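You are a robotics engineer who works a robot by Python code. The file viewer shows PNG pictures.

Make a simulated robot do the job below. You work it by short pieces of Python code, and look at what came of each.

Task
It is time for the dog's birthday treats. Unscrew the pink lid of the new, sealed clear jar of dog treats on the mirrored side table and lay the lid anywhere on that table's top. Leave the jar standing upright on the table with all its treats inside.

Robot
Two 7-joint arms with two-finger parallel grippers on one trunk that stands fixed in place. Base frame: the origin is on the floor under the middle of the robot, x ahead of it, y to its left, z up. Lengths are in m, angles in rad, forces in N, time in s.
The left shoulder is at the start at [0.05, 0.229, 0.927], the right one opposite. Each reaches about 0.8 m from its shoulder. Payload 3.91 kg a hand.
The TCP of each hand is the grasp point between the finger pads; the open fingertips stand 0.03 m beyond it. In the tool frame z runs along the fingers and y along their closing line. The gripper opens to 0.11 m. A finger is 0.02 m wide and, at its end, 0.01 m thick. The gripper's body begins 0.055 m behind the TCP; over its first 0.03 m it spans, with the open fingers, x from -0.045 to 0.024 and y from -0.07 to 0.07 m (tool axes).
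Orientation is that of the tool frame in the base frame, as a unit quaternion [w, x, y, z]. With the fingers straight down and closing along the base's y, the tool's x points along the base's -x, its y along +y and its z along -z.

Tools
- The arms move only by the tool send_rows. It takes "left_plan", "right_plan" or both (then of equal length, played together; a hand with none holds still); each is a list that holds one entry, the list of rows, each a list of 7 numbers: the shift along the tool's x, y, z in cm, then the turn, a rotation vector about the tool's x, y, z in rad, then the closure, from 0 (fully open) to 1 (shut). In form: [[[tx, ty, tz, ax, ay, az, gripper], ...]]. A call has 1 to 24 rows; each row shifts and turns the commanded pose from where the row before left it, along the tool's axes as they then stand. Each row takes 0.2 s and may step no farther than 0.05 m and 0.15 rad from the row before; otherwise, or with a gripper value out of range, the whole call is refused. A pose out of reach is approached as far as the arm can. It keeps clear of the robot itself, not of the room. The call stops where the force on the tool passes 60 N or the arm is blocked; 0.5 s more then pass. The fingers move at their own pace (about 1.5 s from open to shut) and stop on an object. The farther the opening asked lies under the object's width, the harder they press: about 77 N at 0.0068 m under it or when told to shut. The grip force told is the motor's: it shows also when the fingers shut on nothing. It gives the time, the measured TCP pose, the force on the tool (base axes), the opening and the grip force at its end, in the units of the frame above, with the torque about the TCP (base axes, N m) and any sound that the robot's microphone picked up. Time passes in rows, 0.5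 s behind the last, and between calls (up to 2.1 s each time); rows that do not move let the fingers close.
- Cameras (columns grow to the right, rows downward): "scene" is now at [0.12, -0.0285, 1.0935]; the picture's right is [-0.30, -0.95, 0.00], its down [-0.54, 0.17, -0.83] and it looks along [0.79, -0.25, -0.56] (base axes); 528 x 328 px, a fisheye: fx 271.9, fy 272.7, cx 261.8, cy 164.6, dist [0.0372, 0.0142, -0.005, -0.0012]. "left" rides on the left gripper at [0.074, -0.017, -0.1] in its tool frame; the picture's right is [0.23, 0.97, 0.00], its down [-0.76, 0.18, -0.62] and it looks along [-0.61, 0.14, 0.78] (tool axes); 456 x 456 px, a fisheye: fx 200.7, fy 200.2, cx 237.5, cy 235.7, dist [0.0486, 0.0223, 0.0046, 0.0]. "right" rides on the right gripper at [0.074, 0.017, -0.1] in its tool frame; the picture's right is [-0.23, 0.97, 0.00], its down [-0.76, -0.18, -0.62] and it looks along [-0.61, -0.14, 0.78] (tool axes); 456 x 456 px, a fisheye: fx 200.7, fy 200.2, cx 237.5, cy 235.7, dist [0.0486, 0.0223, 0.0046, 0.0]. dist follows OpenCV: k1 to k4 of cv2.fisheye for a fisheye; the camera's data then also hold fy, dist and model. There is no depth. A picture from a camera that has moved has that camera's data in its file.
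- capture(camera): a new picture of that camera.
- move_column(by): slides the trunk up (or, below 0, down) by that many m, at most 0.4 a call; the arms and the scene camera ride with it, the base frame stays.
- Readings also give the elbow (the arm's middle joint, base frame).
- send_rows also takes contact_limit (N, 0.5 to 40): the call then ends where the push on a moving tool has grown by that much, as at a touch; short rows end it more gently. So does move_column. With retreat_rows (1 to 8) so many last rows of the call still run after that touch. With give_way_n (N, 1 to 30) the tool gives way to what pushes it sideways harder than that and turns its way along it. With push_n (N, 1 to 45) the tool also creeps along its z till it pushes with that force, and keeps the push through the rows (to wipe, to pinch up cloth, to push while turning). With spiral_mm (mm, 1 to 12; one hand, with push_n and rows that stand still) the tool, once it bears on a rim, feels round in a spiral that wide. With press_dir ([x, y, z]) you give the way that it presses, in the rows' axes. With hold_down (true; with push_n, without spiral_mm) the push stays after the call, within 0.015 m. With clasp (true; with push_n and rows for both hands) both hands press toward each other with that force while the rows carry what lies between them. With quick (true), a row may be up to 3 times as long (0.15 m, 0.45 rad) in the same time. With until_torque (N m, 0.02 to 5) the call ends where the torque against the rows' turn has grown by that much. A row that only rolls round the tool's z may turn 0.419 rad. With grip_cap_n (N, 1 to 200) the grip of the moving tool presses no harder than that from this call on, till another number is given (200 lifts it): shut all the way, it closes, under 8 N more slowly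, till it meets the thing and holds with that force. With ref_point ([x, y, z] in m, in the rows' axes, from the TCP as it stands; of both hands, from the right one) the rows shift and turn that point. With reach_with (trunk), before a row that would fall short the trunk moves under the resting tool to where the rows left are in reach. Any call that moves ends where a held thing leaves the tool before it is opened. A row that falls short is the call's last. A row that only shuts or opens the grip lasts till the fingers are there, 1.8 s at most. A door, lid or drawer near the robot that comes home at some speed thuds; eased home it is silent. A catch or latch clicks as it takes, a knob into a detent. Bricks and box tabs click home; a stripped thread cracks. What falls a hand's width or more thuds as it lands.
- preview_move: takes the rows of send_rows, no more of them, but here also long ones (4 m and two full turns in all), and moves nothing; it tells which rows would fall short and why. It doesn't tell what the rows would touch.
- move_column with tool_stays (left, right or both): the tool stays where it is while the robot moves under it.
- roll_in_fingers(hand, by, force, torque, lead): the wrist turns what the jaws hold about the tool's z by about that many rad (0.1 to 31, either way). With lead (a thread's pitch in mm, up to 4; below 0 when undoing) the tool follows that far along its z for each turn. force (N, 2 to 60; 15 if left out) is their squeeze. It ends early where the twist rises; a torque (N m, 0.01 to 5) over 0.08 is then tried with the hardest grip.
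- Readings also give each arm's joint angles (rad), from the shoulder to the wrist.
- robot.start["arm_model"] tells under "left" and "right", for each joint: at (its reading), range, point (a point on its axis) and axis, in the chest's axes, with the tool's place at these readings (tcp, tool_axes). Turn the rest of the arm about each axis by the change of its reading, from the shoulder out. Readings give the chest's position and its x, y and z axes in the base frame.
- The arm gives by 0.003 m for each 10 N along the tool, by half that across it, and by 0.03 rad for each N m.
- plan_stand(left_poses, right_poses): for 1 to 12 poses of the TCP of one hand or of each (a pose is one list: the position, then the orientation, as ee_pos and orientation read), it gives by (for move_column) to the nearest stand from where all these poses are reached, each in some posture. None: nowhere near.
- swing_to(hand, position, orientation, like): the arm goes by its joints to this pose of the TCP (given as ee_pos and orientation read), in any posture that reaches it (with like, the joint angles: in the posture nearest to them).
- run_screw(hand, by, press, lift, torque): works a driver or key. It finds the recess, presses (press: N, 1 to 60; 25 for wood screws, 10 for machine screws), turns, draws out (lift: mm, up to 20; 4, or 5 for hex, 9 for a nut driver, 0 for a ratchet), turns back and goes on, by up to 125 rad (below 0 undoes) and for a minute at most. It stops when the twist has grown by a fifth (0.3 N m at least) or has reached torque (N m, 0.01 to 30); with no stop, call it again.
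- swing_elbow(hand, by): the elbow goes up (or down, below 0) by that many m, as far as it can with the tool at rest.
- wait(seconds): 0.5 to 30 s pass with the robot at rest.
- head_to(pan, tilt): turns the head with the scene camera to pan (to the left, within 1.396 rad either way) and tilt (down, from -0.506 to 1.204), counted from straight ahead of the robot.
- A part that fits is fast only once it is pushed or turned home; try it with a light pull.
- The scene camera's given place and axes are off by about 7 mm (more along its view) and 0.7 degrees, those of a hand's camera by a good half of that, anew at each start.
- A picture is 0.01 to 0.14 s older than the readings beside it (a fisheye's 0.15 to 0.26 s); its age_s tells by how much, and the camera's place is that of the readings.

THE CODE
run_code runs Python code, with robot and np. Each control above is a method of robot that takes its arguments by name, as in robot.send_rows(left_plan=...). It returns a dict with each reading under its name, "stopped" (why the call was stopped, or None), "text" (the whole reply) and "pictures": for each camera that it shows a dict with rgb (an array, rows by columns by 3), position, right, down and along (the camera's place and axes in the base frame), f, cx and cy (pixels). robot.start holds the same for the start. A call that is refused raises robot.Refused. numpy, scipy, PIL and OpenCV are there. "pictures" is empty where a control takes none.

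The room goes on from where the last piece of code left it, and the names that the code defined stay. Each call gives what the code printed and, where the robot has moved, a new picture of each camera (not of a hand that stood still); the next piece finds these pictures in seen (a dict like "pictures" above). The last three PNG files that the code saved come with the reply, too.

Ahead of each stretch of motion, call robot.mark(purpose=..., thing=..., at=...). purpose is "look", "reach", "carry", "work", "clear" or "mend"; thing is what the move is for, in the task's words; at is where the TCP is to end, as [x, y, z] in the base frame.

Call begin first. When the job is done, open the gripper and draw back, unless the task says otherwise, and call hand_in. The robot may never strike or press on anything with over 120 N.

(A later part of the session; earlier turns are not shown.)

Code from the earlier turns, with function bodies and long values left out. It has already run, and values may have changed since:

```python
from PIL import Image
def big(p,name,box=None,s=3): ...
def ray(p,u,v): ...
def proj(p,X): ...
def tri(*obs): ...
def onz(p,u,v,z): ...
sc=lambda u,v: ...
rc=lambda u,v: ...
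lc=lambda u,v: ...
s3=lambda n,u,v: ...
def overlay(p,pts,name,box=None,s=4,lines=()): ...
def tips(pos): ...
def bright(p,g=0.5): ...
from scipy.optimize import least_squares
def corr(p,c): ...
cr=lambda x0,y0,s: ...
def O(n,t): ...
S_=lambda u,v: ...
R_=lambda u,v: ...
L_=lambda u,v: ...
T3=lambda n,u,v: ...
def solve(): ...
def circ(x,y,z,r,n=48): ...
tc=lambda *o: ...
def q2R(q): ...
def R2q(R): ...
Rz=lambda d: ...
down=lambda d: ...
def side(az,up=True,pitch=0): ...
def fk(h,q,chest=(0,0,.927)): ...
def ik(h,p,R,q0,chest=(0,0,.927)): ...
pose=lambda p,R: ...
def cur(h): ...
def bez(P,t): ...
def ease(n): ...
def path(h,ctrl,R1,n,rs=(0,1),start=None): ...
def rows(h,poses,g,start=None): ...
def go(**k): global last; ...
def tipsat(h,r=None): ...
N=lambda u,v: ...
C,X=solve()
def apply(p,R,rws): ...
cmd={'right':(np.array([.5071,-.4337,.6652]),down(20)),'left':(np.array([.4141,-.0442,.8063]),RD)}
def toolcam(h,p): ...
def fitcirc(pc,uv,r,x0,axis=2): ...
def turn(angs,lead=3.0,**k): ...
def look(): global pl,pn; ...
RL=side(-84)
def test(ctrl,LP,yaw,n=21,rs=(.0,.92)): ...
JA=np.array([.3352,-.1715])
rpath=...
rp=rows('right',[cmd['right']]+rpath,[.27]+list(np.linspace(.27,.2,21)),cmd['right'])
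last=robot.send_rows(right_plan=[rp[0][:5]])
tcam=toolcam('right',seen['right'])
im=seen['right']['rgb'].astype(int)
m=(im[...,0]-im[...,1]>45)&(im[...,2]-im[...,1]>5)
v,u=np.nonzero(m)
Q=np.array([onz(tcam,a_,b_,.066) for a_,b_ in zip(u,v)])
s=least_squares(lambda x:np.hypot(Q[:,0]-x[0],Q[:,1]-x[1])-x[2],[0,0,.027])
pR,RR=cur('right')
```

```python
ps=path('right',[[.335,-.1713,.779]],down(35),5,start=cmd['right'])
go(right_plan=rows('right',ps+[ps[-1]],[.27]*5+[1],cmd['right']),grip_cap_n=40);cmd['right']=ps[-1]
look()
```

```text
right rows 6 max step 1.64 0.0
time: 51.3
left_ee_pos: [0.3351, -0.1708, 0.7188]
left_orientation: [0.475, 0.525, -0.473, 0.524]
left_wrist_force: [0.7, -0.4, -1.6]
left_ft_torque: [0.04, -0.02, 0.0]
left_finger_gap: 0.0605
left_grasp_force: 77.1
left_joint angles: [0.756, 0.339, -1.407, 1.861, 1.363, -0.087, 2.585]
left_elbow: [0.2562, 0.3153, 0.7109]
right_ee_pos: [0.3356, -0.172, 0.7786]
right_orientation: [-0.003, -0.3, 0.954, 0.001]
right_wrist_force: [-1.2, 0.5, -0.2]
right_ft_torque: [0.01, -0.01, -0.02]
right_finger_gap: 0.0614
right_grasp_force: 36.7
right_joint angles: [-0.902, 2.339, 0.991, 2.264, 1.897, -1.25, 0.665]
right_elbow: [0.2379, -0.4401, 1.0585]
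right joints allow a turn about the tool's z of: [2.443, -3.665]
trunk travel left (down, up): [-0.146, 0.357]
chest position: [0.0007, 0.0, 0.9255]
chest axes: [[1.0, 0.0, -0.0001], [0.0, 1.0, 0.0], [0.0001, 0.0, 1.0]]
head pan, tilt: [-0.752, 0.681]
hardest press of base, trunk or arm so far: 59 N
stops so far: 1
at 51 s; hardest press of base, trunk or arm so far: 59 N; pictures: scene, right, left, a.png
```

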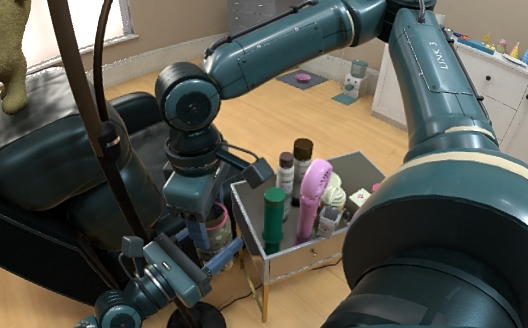

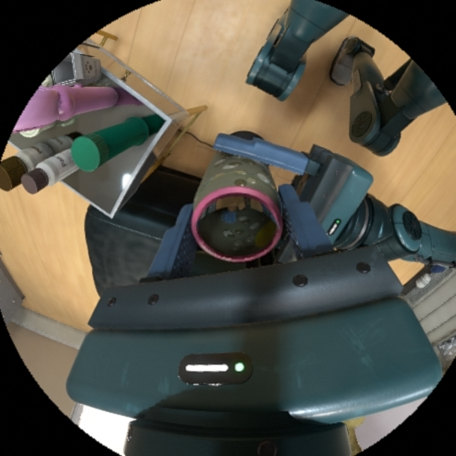

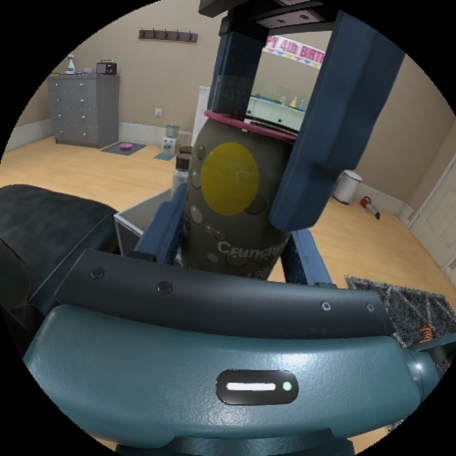

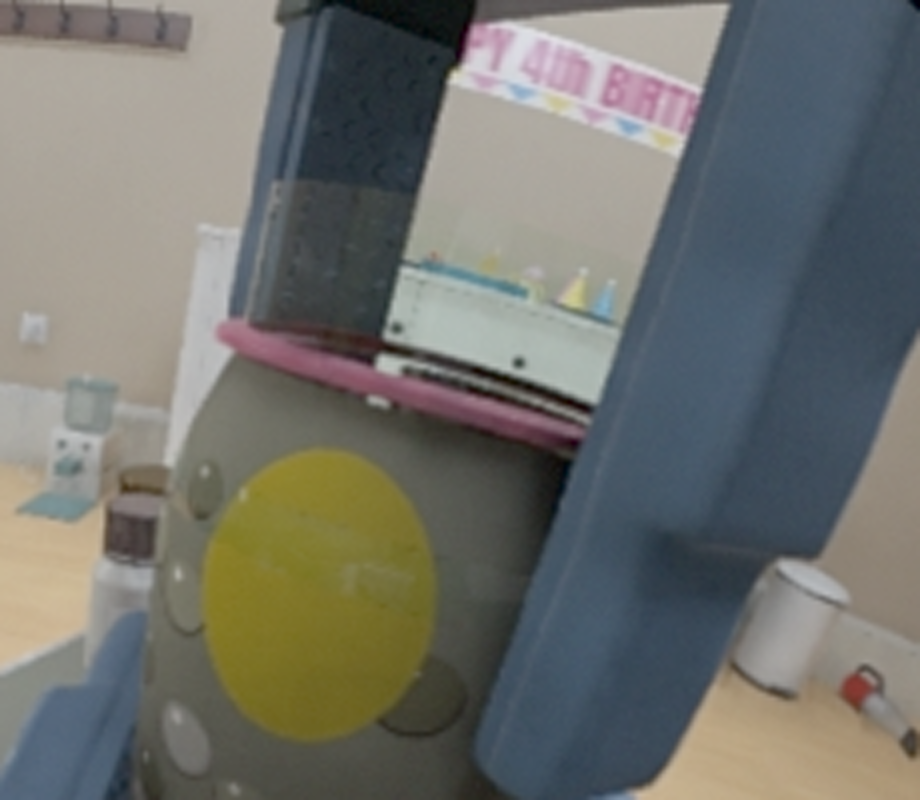

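```python
LB=cmd['left'][0]-RL[:,2]*.075+[0,0,.005]
ps=path('left',[LB],RL,4,start=cmd['left'])
robot.mark(purpose="clear",thing="jar of dog treats",at=[float(v) for v in LB])
last=robot.send_rows(left_plan=rows('left',[cmd['left']]+ps,0,cmd['left']));cmd['left']=ps[-1]
print(last['stopped'],last['right_finger_gap'],last['right_wrist_force'],last['left_elbow'],'leant' in last['text'])
JP=[.5095,-.4325]
rpath=path('right',[[.41,-.26,.785],[.51,-.36,.77],[*JP,.74],[*JP,.655]],down(35),17,start=cmd['right'])
print('green',min(np.hypot(*(p[:2]-X['green'][:2])) for p,R in rpath)-.056,'lamp',min(np.hypot(*(p[:2]-[.485,-.11])) for p,R in rpath))
rp=rows('right',rpath,1,cmd['right'])
t=robot.preview_move(right_plan=[rp[0]+[[0,0,1,0,0,0,1]]*3])['text'];print(t)
if t.startswith('every row') and last['stopped'] is None and last['right_finger_gap']>.058:
    robot.mark(purpose="carry",thing="jar of dog treats",at=[*JP,.636])
    go(right_plan=rp);cmd['right']=rpath[-1]
```

```text
left rows 5 max step 2.23 0.0
None 0.0612 [-0.7, -0.1, -0.1] [0.284, 0.3856, 0.7916] False
green 0.03408889646774196 lamp 0.15366507325516204
right rows 17 max step 2.78 0.0
every row is in reach
time: 57.8
left_ee_pos: [0.3267, -0.0965, 0.7228]
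left_orientation: [0.475, 0.525, -0.473, 0.524]
left_wrist_force: [-0.9, -0.3, -0.3]
left_ft_torque: [0.01, 0.01, 0.01]
left_finger_gap: 0.1101
left_grasp_force: 0.1
left_joint angles: [1.063, 0.588, -1.747, 2.033, 1.34, 0.209, 2.789]
left_elbow: [0.2858, 0.3827, 0.7919]
right_ee_pos: [0.5086, -0.4336, 0.6541]
right_orientation: [-0.003, -0.3, 0.954, 0.001]
right_wrist_force: [0.1, 0.4, -0.7]
right_ft_torque: [-0.02, 0.0, 0.01]
right_finger_gap: 0.0612
right_grasp_force: 35.6
right_joint angles: [-1.169, 2.281, 0.569, 1.299, 2.075, -1.026, -0.45]
right_elbow: [0.2504, -0.4569, 0.9937]
right joints allow a turn about the tool's z of: [3.665, -2.443]
trunk travel left (down, up): [-0.146, 0.357]
chest position: [-0.0003, 0.0003, 0.9265]
chest axes: [[1.0, 0.0, -0.0001], [0.0, 1.0, 0.0001], [0.0001, -0.0001, 1.0]]
head pan, tilt: [-0.752, 0.681]
hardest press of base, trunk or arm so far: 59 N
stops so far: 1
at 58 s; hardest press of base, trunk or arm so far: 59 N; pictures: scene, right, left
```

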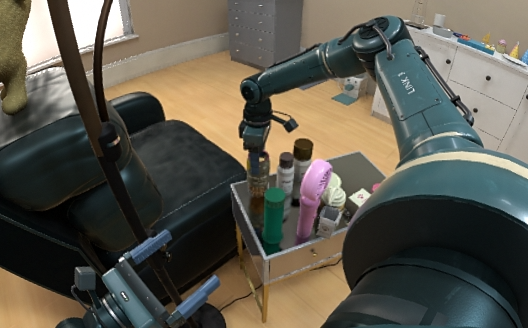

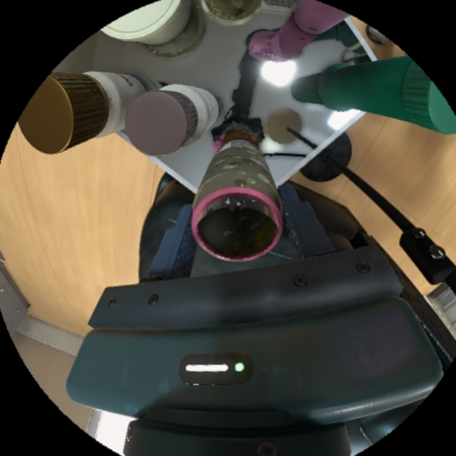

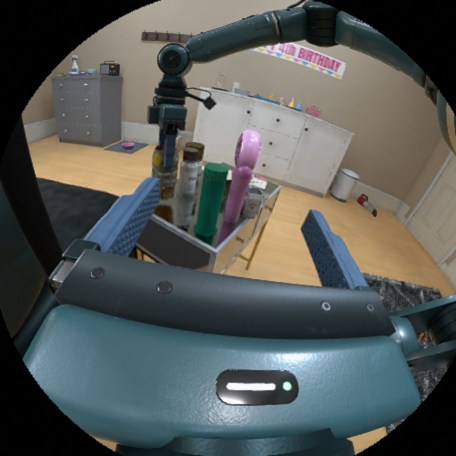

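```python
go(right_plan=[[[0,0,.45,0,0,0,1]]*3+[[0,0,.15,0,0,0,1]]*10],contact_limit=4)
```

```text
time: 60.2
left_ee_pos: [0.3266, -0.0966, 0.7229]
left_orientation: [0.475, 0.525, -0.473, 0.525]
left_wrist_force: [-0.5, 0.7, 0.2]
left_ft_torque: [0.02, -0.01, 0.0]
left_finger_gap: 0.1101
left_grasp_force: 0.0
left_joint angles: [1.065, 0.586, -1.749, 2.033, 1.339, 0.211, 2.789]
left_elbow: [0.2858, 0.3827, 0.7919]
right_ee_pos: [0.5091, -0.4322, 0.6356]
right_orientation: [-0.003, -0.3, 0.954, 0.001]
right_wrist_force: [0.2, 1.1, -1.0]
right_ft_torque: [-0.07, 0.0, 0.0]
right_finger_gap: 0.0612
right_grasp_force: 36.1
right_joint angles: [-1.157, 2.37, 0.408, 1.279, 2.234, -0.915, -0.517]
right_elbow: [0.2655, -0.4402, 1.0011]
right joints allow a turn about the tool's z of: [3.665, -2.443]
trunk travel left (down, up): [-0.147, 0.356]
chest position: [-0.0003, 0.0004, 0.9268]
chest axes: [[1.0, 0.0, 0.0], [0.0, 1.0, 0.0], [0.0, 0.0, 1.0]]
head pan, tilt: [-0.752, 0.681]
hardest press of base, trunk or arm so far: 59 N
stops so far: 1
stopped in row 9 (right hand): the force on the tool changed by as much as was asked; the commanded pose now lies on the row's line, as far along as the tool got
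at 60 s; hardest press of base, trunk or arm so far: 59 N; pictures: scene, right, left
```

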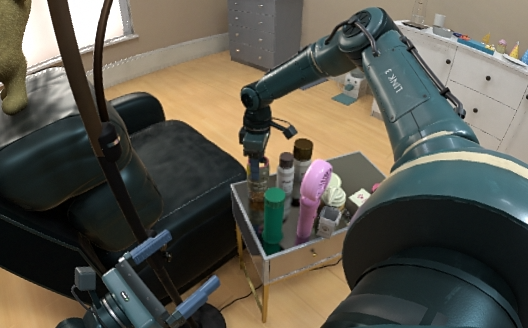

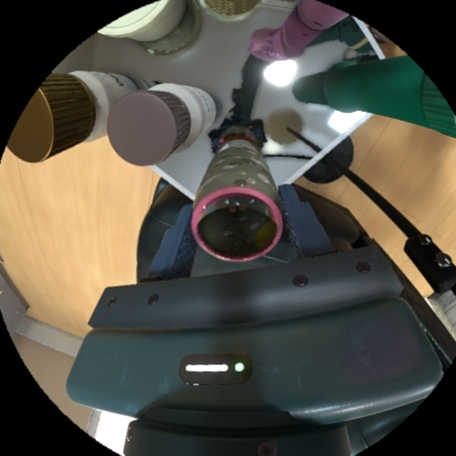

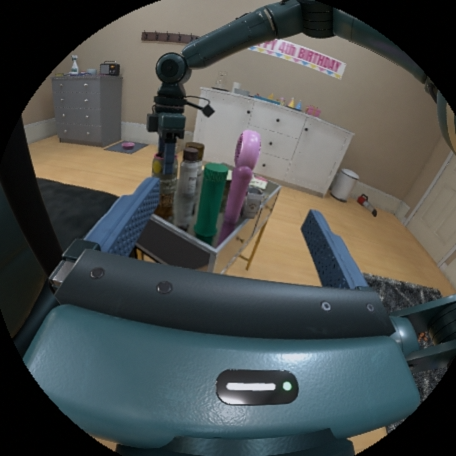

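```python
cmd['right']=(np.array([*JP,.6356]),down(35))
ps=path('right',[[*JP,.81]],down(35),8,start=cmd['right'])
robot.mark(purpose="clear",thing="jar of dog treats",at=[*JP,.81])
go(right_plan=rows('right',[cmd['right']]+ps,[.18]*4+[.1,0,0,0,0],cmd['right']))
pe=robot.capture(camera='scene')['pictures']['scene'];pn=robot.capture(camera='right')['pictures']['right'];pl=robot.capture(camera='left')['pictures']['left']
K=[X[k] for k in('green','mauve','brown','b1','b2','FL','BL')]
overlay(corr(pe,C['scene']),K,'a.png',(215,110,405,328),5)
overlay(bright(corr(pn,C['right']),.8),K,'b.png',(30,0,400,250),4)
overlay(bright(pl,.7),[],'c.png',(120,100,300,280),6)
```

```text
right rows 9 max step 2.69 0.0
time: 63.4
left_ee_pos: [0.3267, -0.0965, 0.7227]
left_orientation: [0.475, 0.524, -0.474, 0.524]
left_wrist_force: [-0.6, 0.3, -0.6]
left_ft_torque: [-0.03, 0.01, 0.01]
left_finger_gap: 0.1101
left_grasp_force: 0.1
left_joint angles: [1.063, 0.588, -1.749, 2.033, 1.339, 0.211, 2.789]
left_elbow: [0.2858, 0.3827, 0.7919]
right_ee_pos: [0.5095, -0.4336, 0.8098]
right_orientation: [-0.003, -0.299, 0.954, 0.0]
right_wrist_force: [-0.7, -0.5, -0.2]
right_ft_torque: [0.02, 0.0, -0.03]
right_finger_gap: 0.1102
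right_grasp_force: 0.0
right_joint angles: [-0.778, 2.346, 0.426, 1.302, 2.238, -1.29, -0.513]
right_elbow: [0.2198, -0.4453, 1.074]
right joints allow a turn about the tool's z of: [3.665, -2.618]
trunk travel left (down, up): [-0.147, 0.356]
chest position: [-0.0003, 0.0004, 0.9268]
chest axes: [[1.0, 0.0, -0.0001], [0.0, 1.0, 0.0], [0.0001, 0.0, 1.0]]
head pan, tilt: [-0.752, 0.681]
hardest press of base, trunk or arm so far: 59 N
stops so far: 1
at 63 s; hardest press of base, trunk or arm so far: 59 N; pictures: scene, right, left, a.png, b.png, c.png
```

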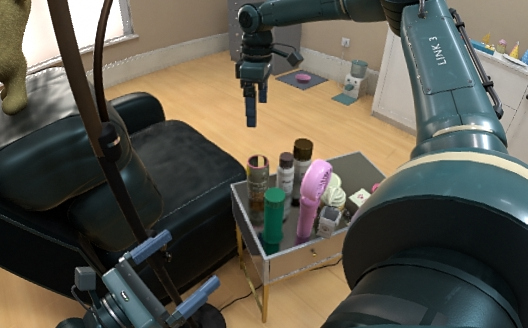

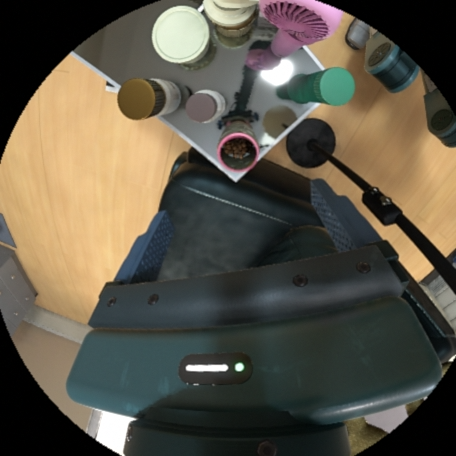

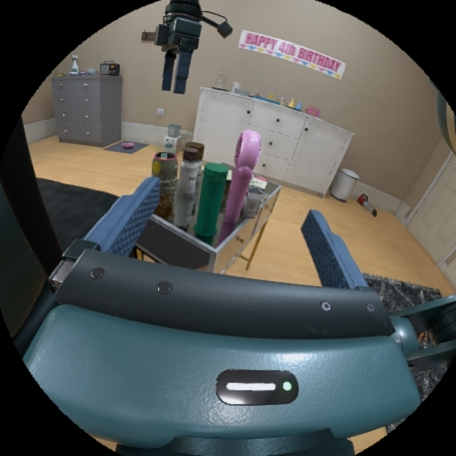

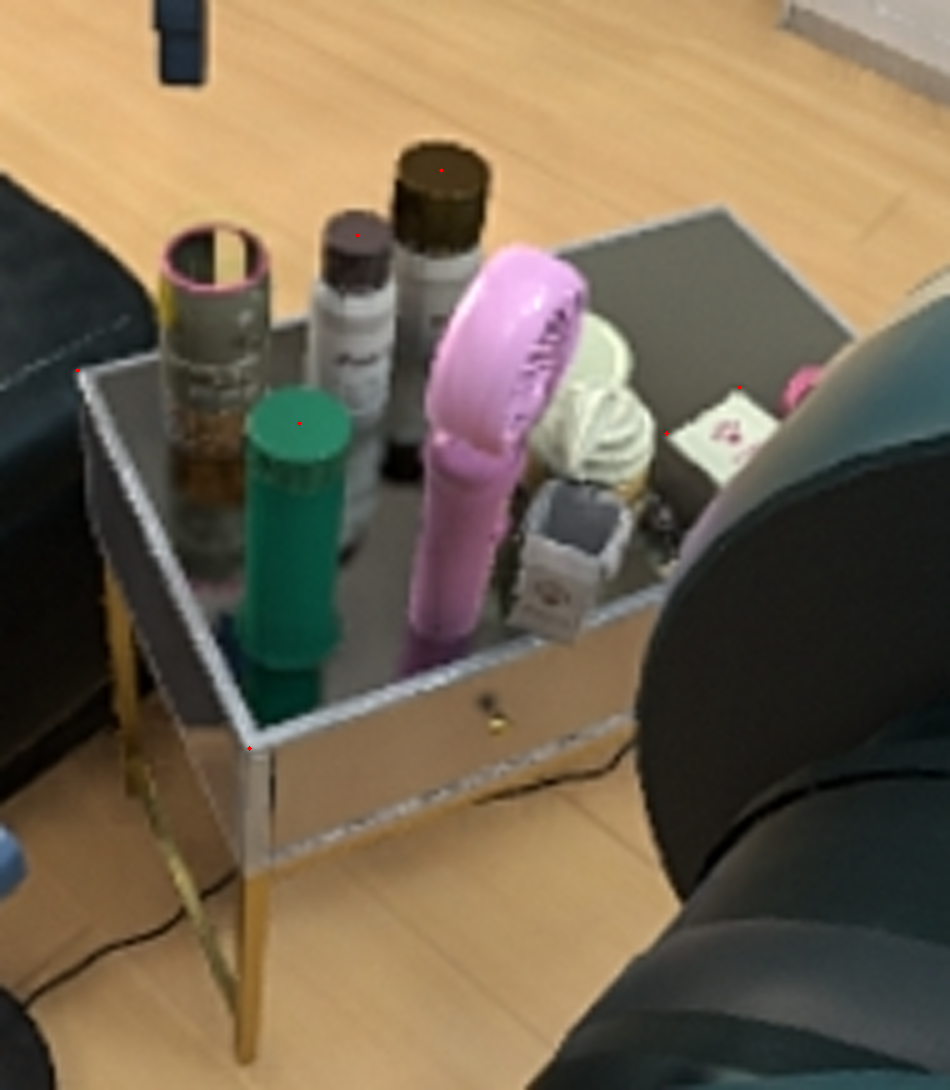

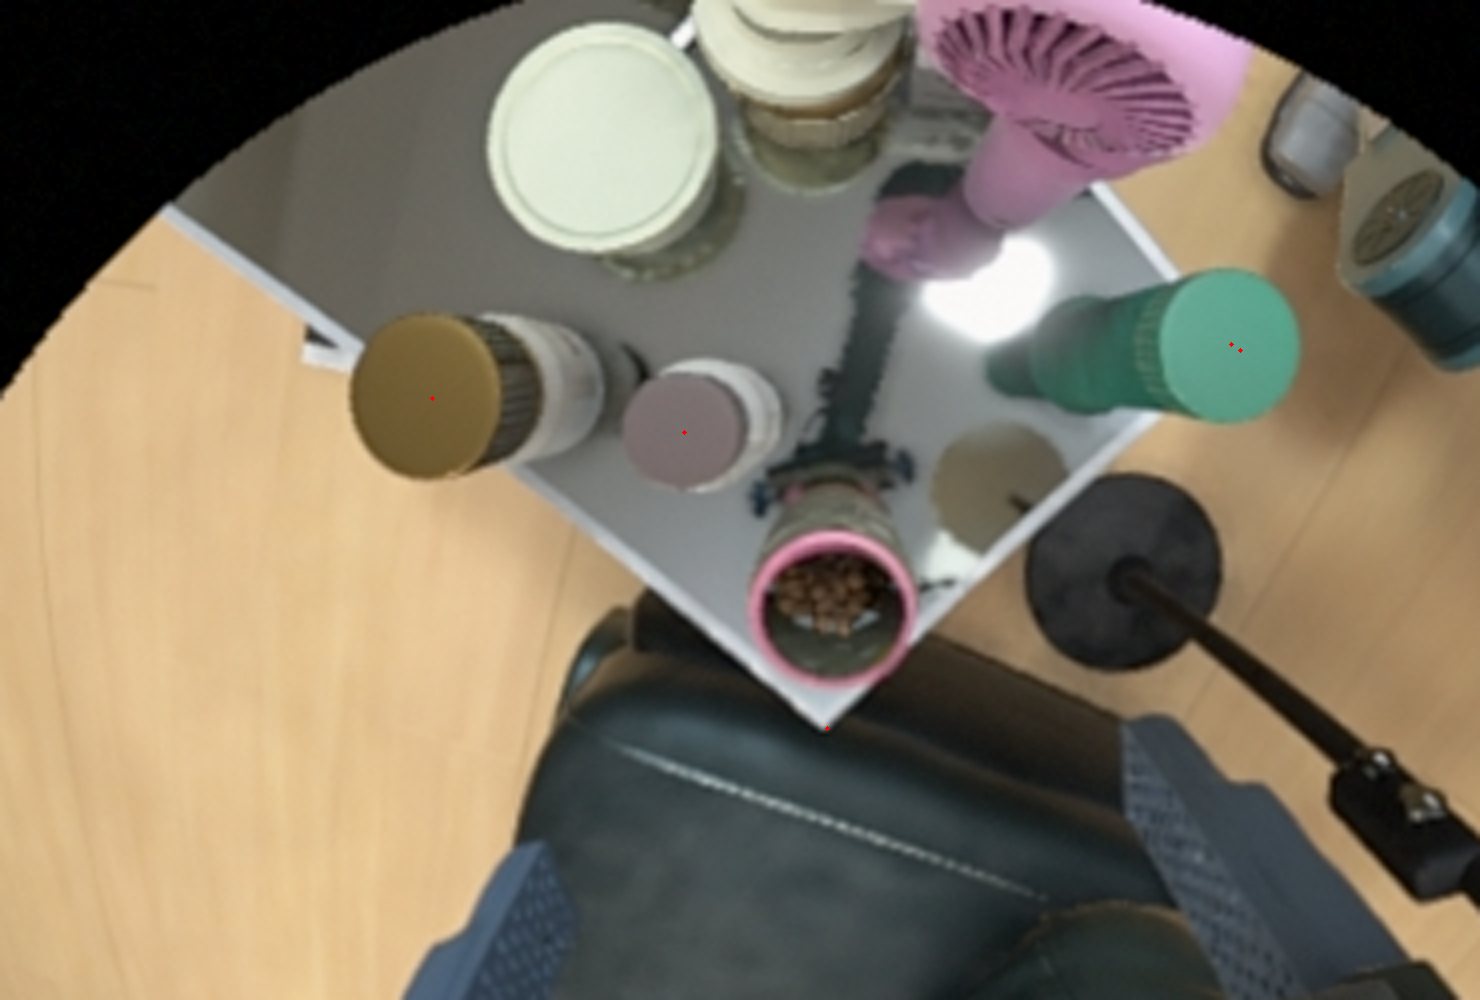

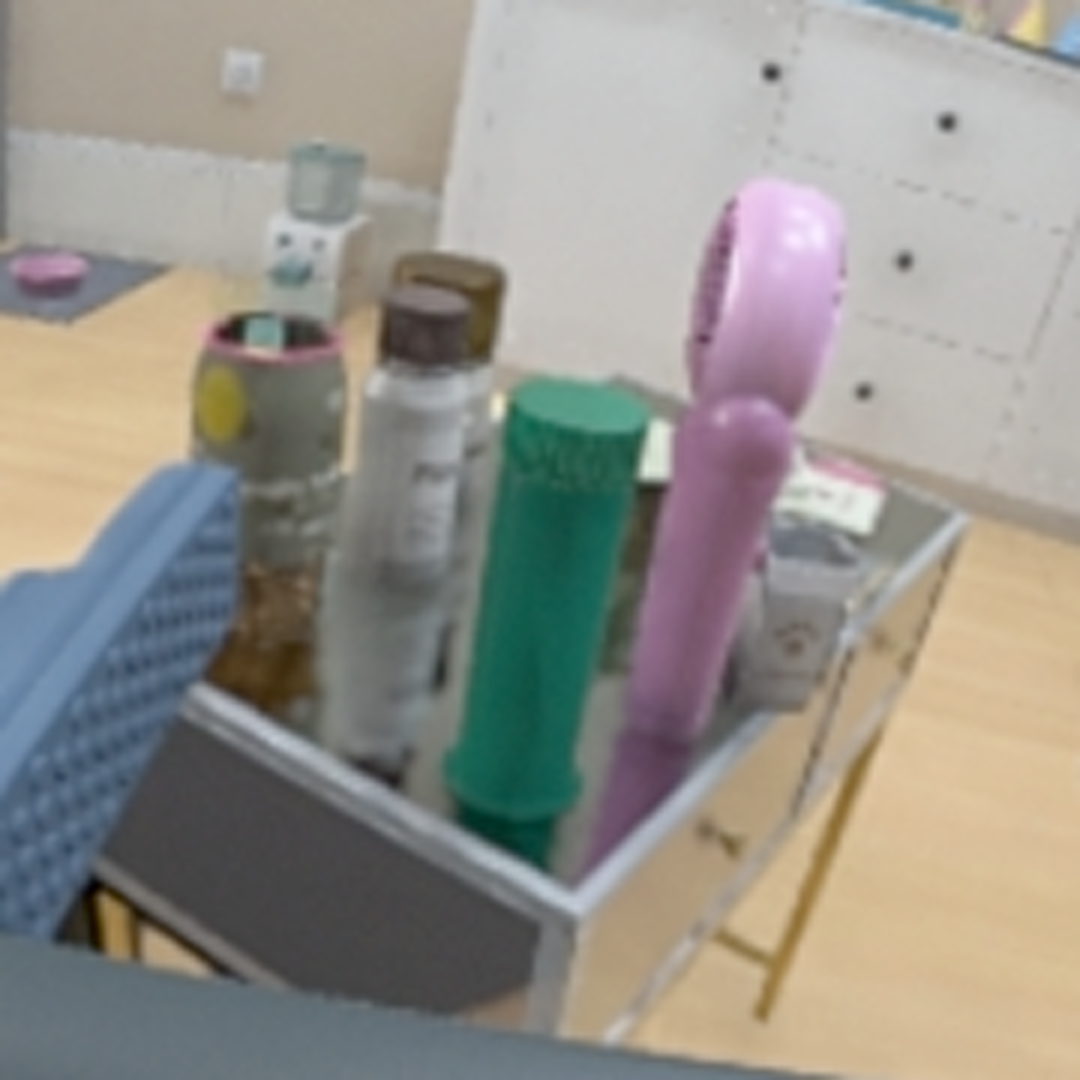

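Request:
hand_in()

```text
Handed in.
```

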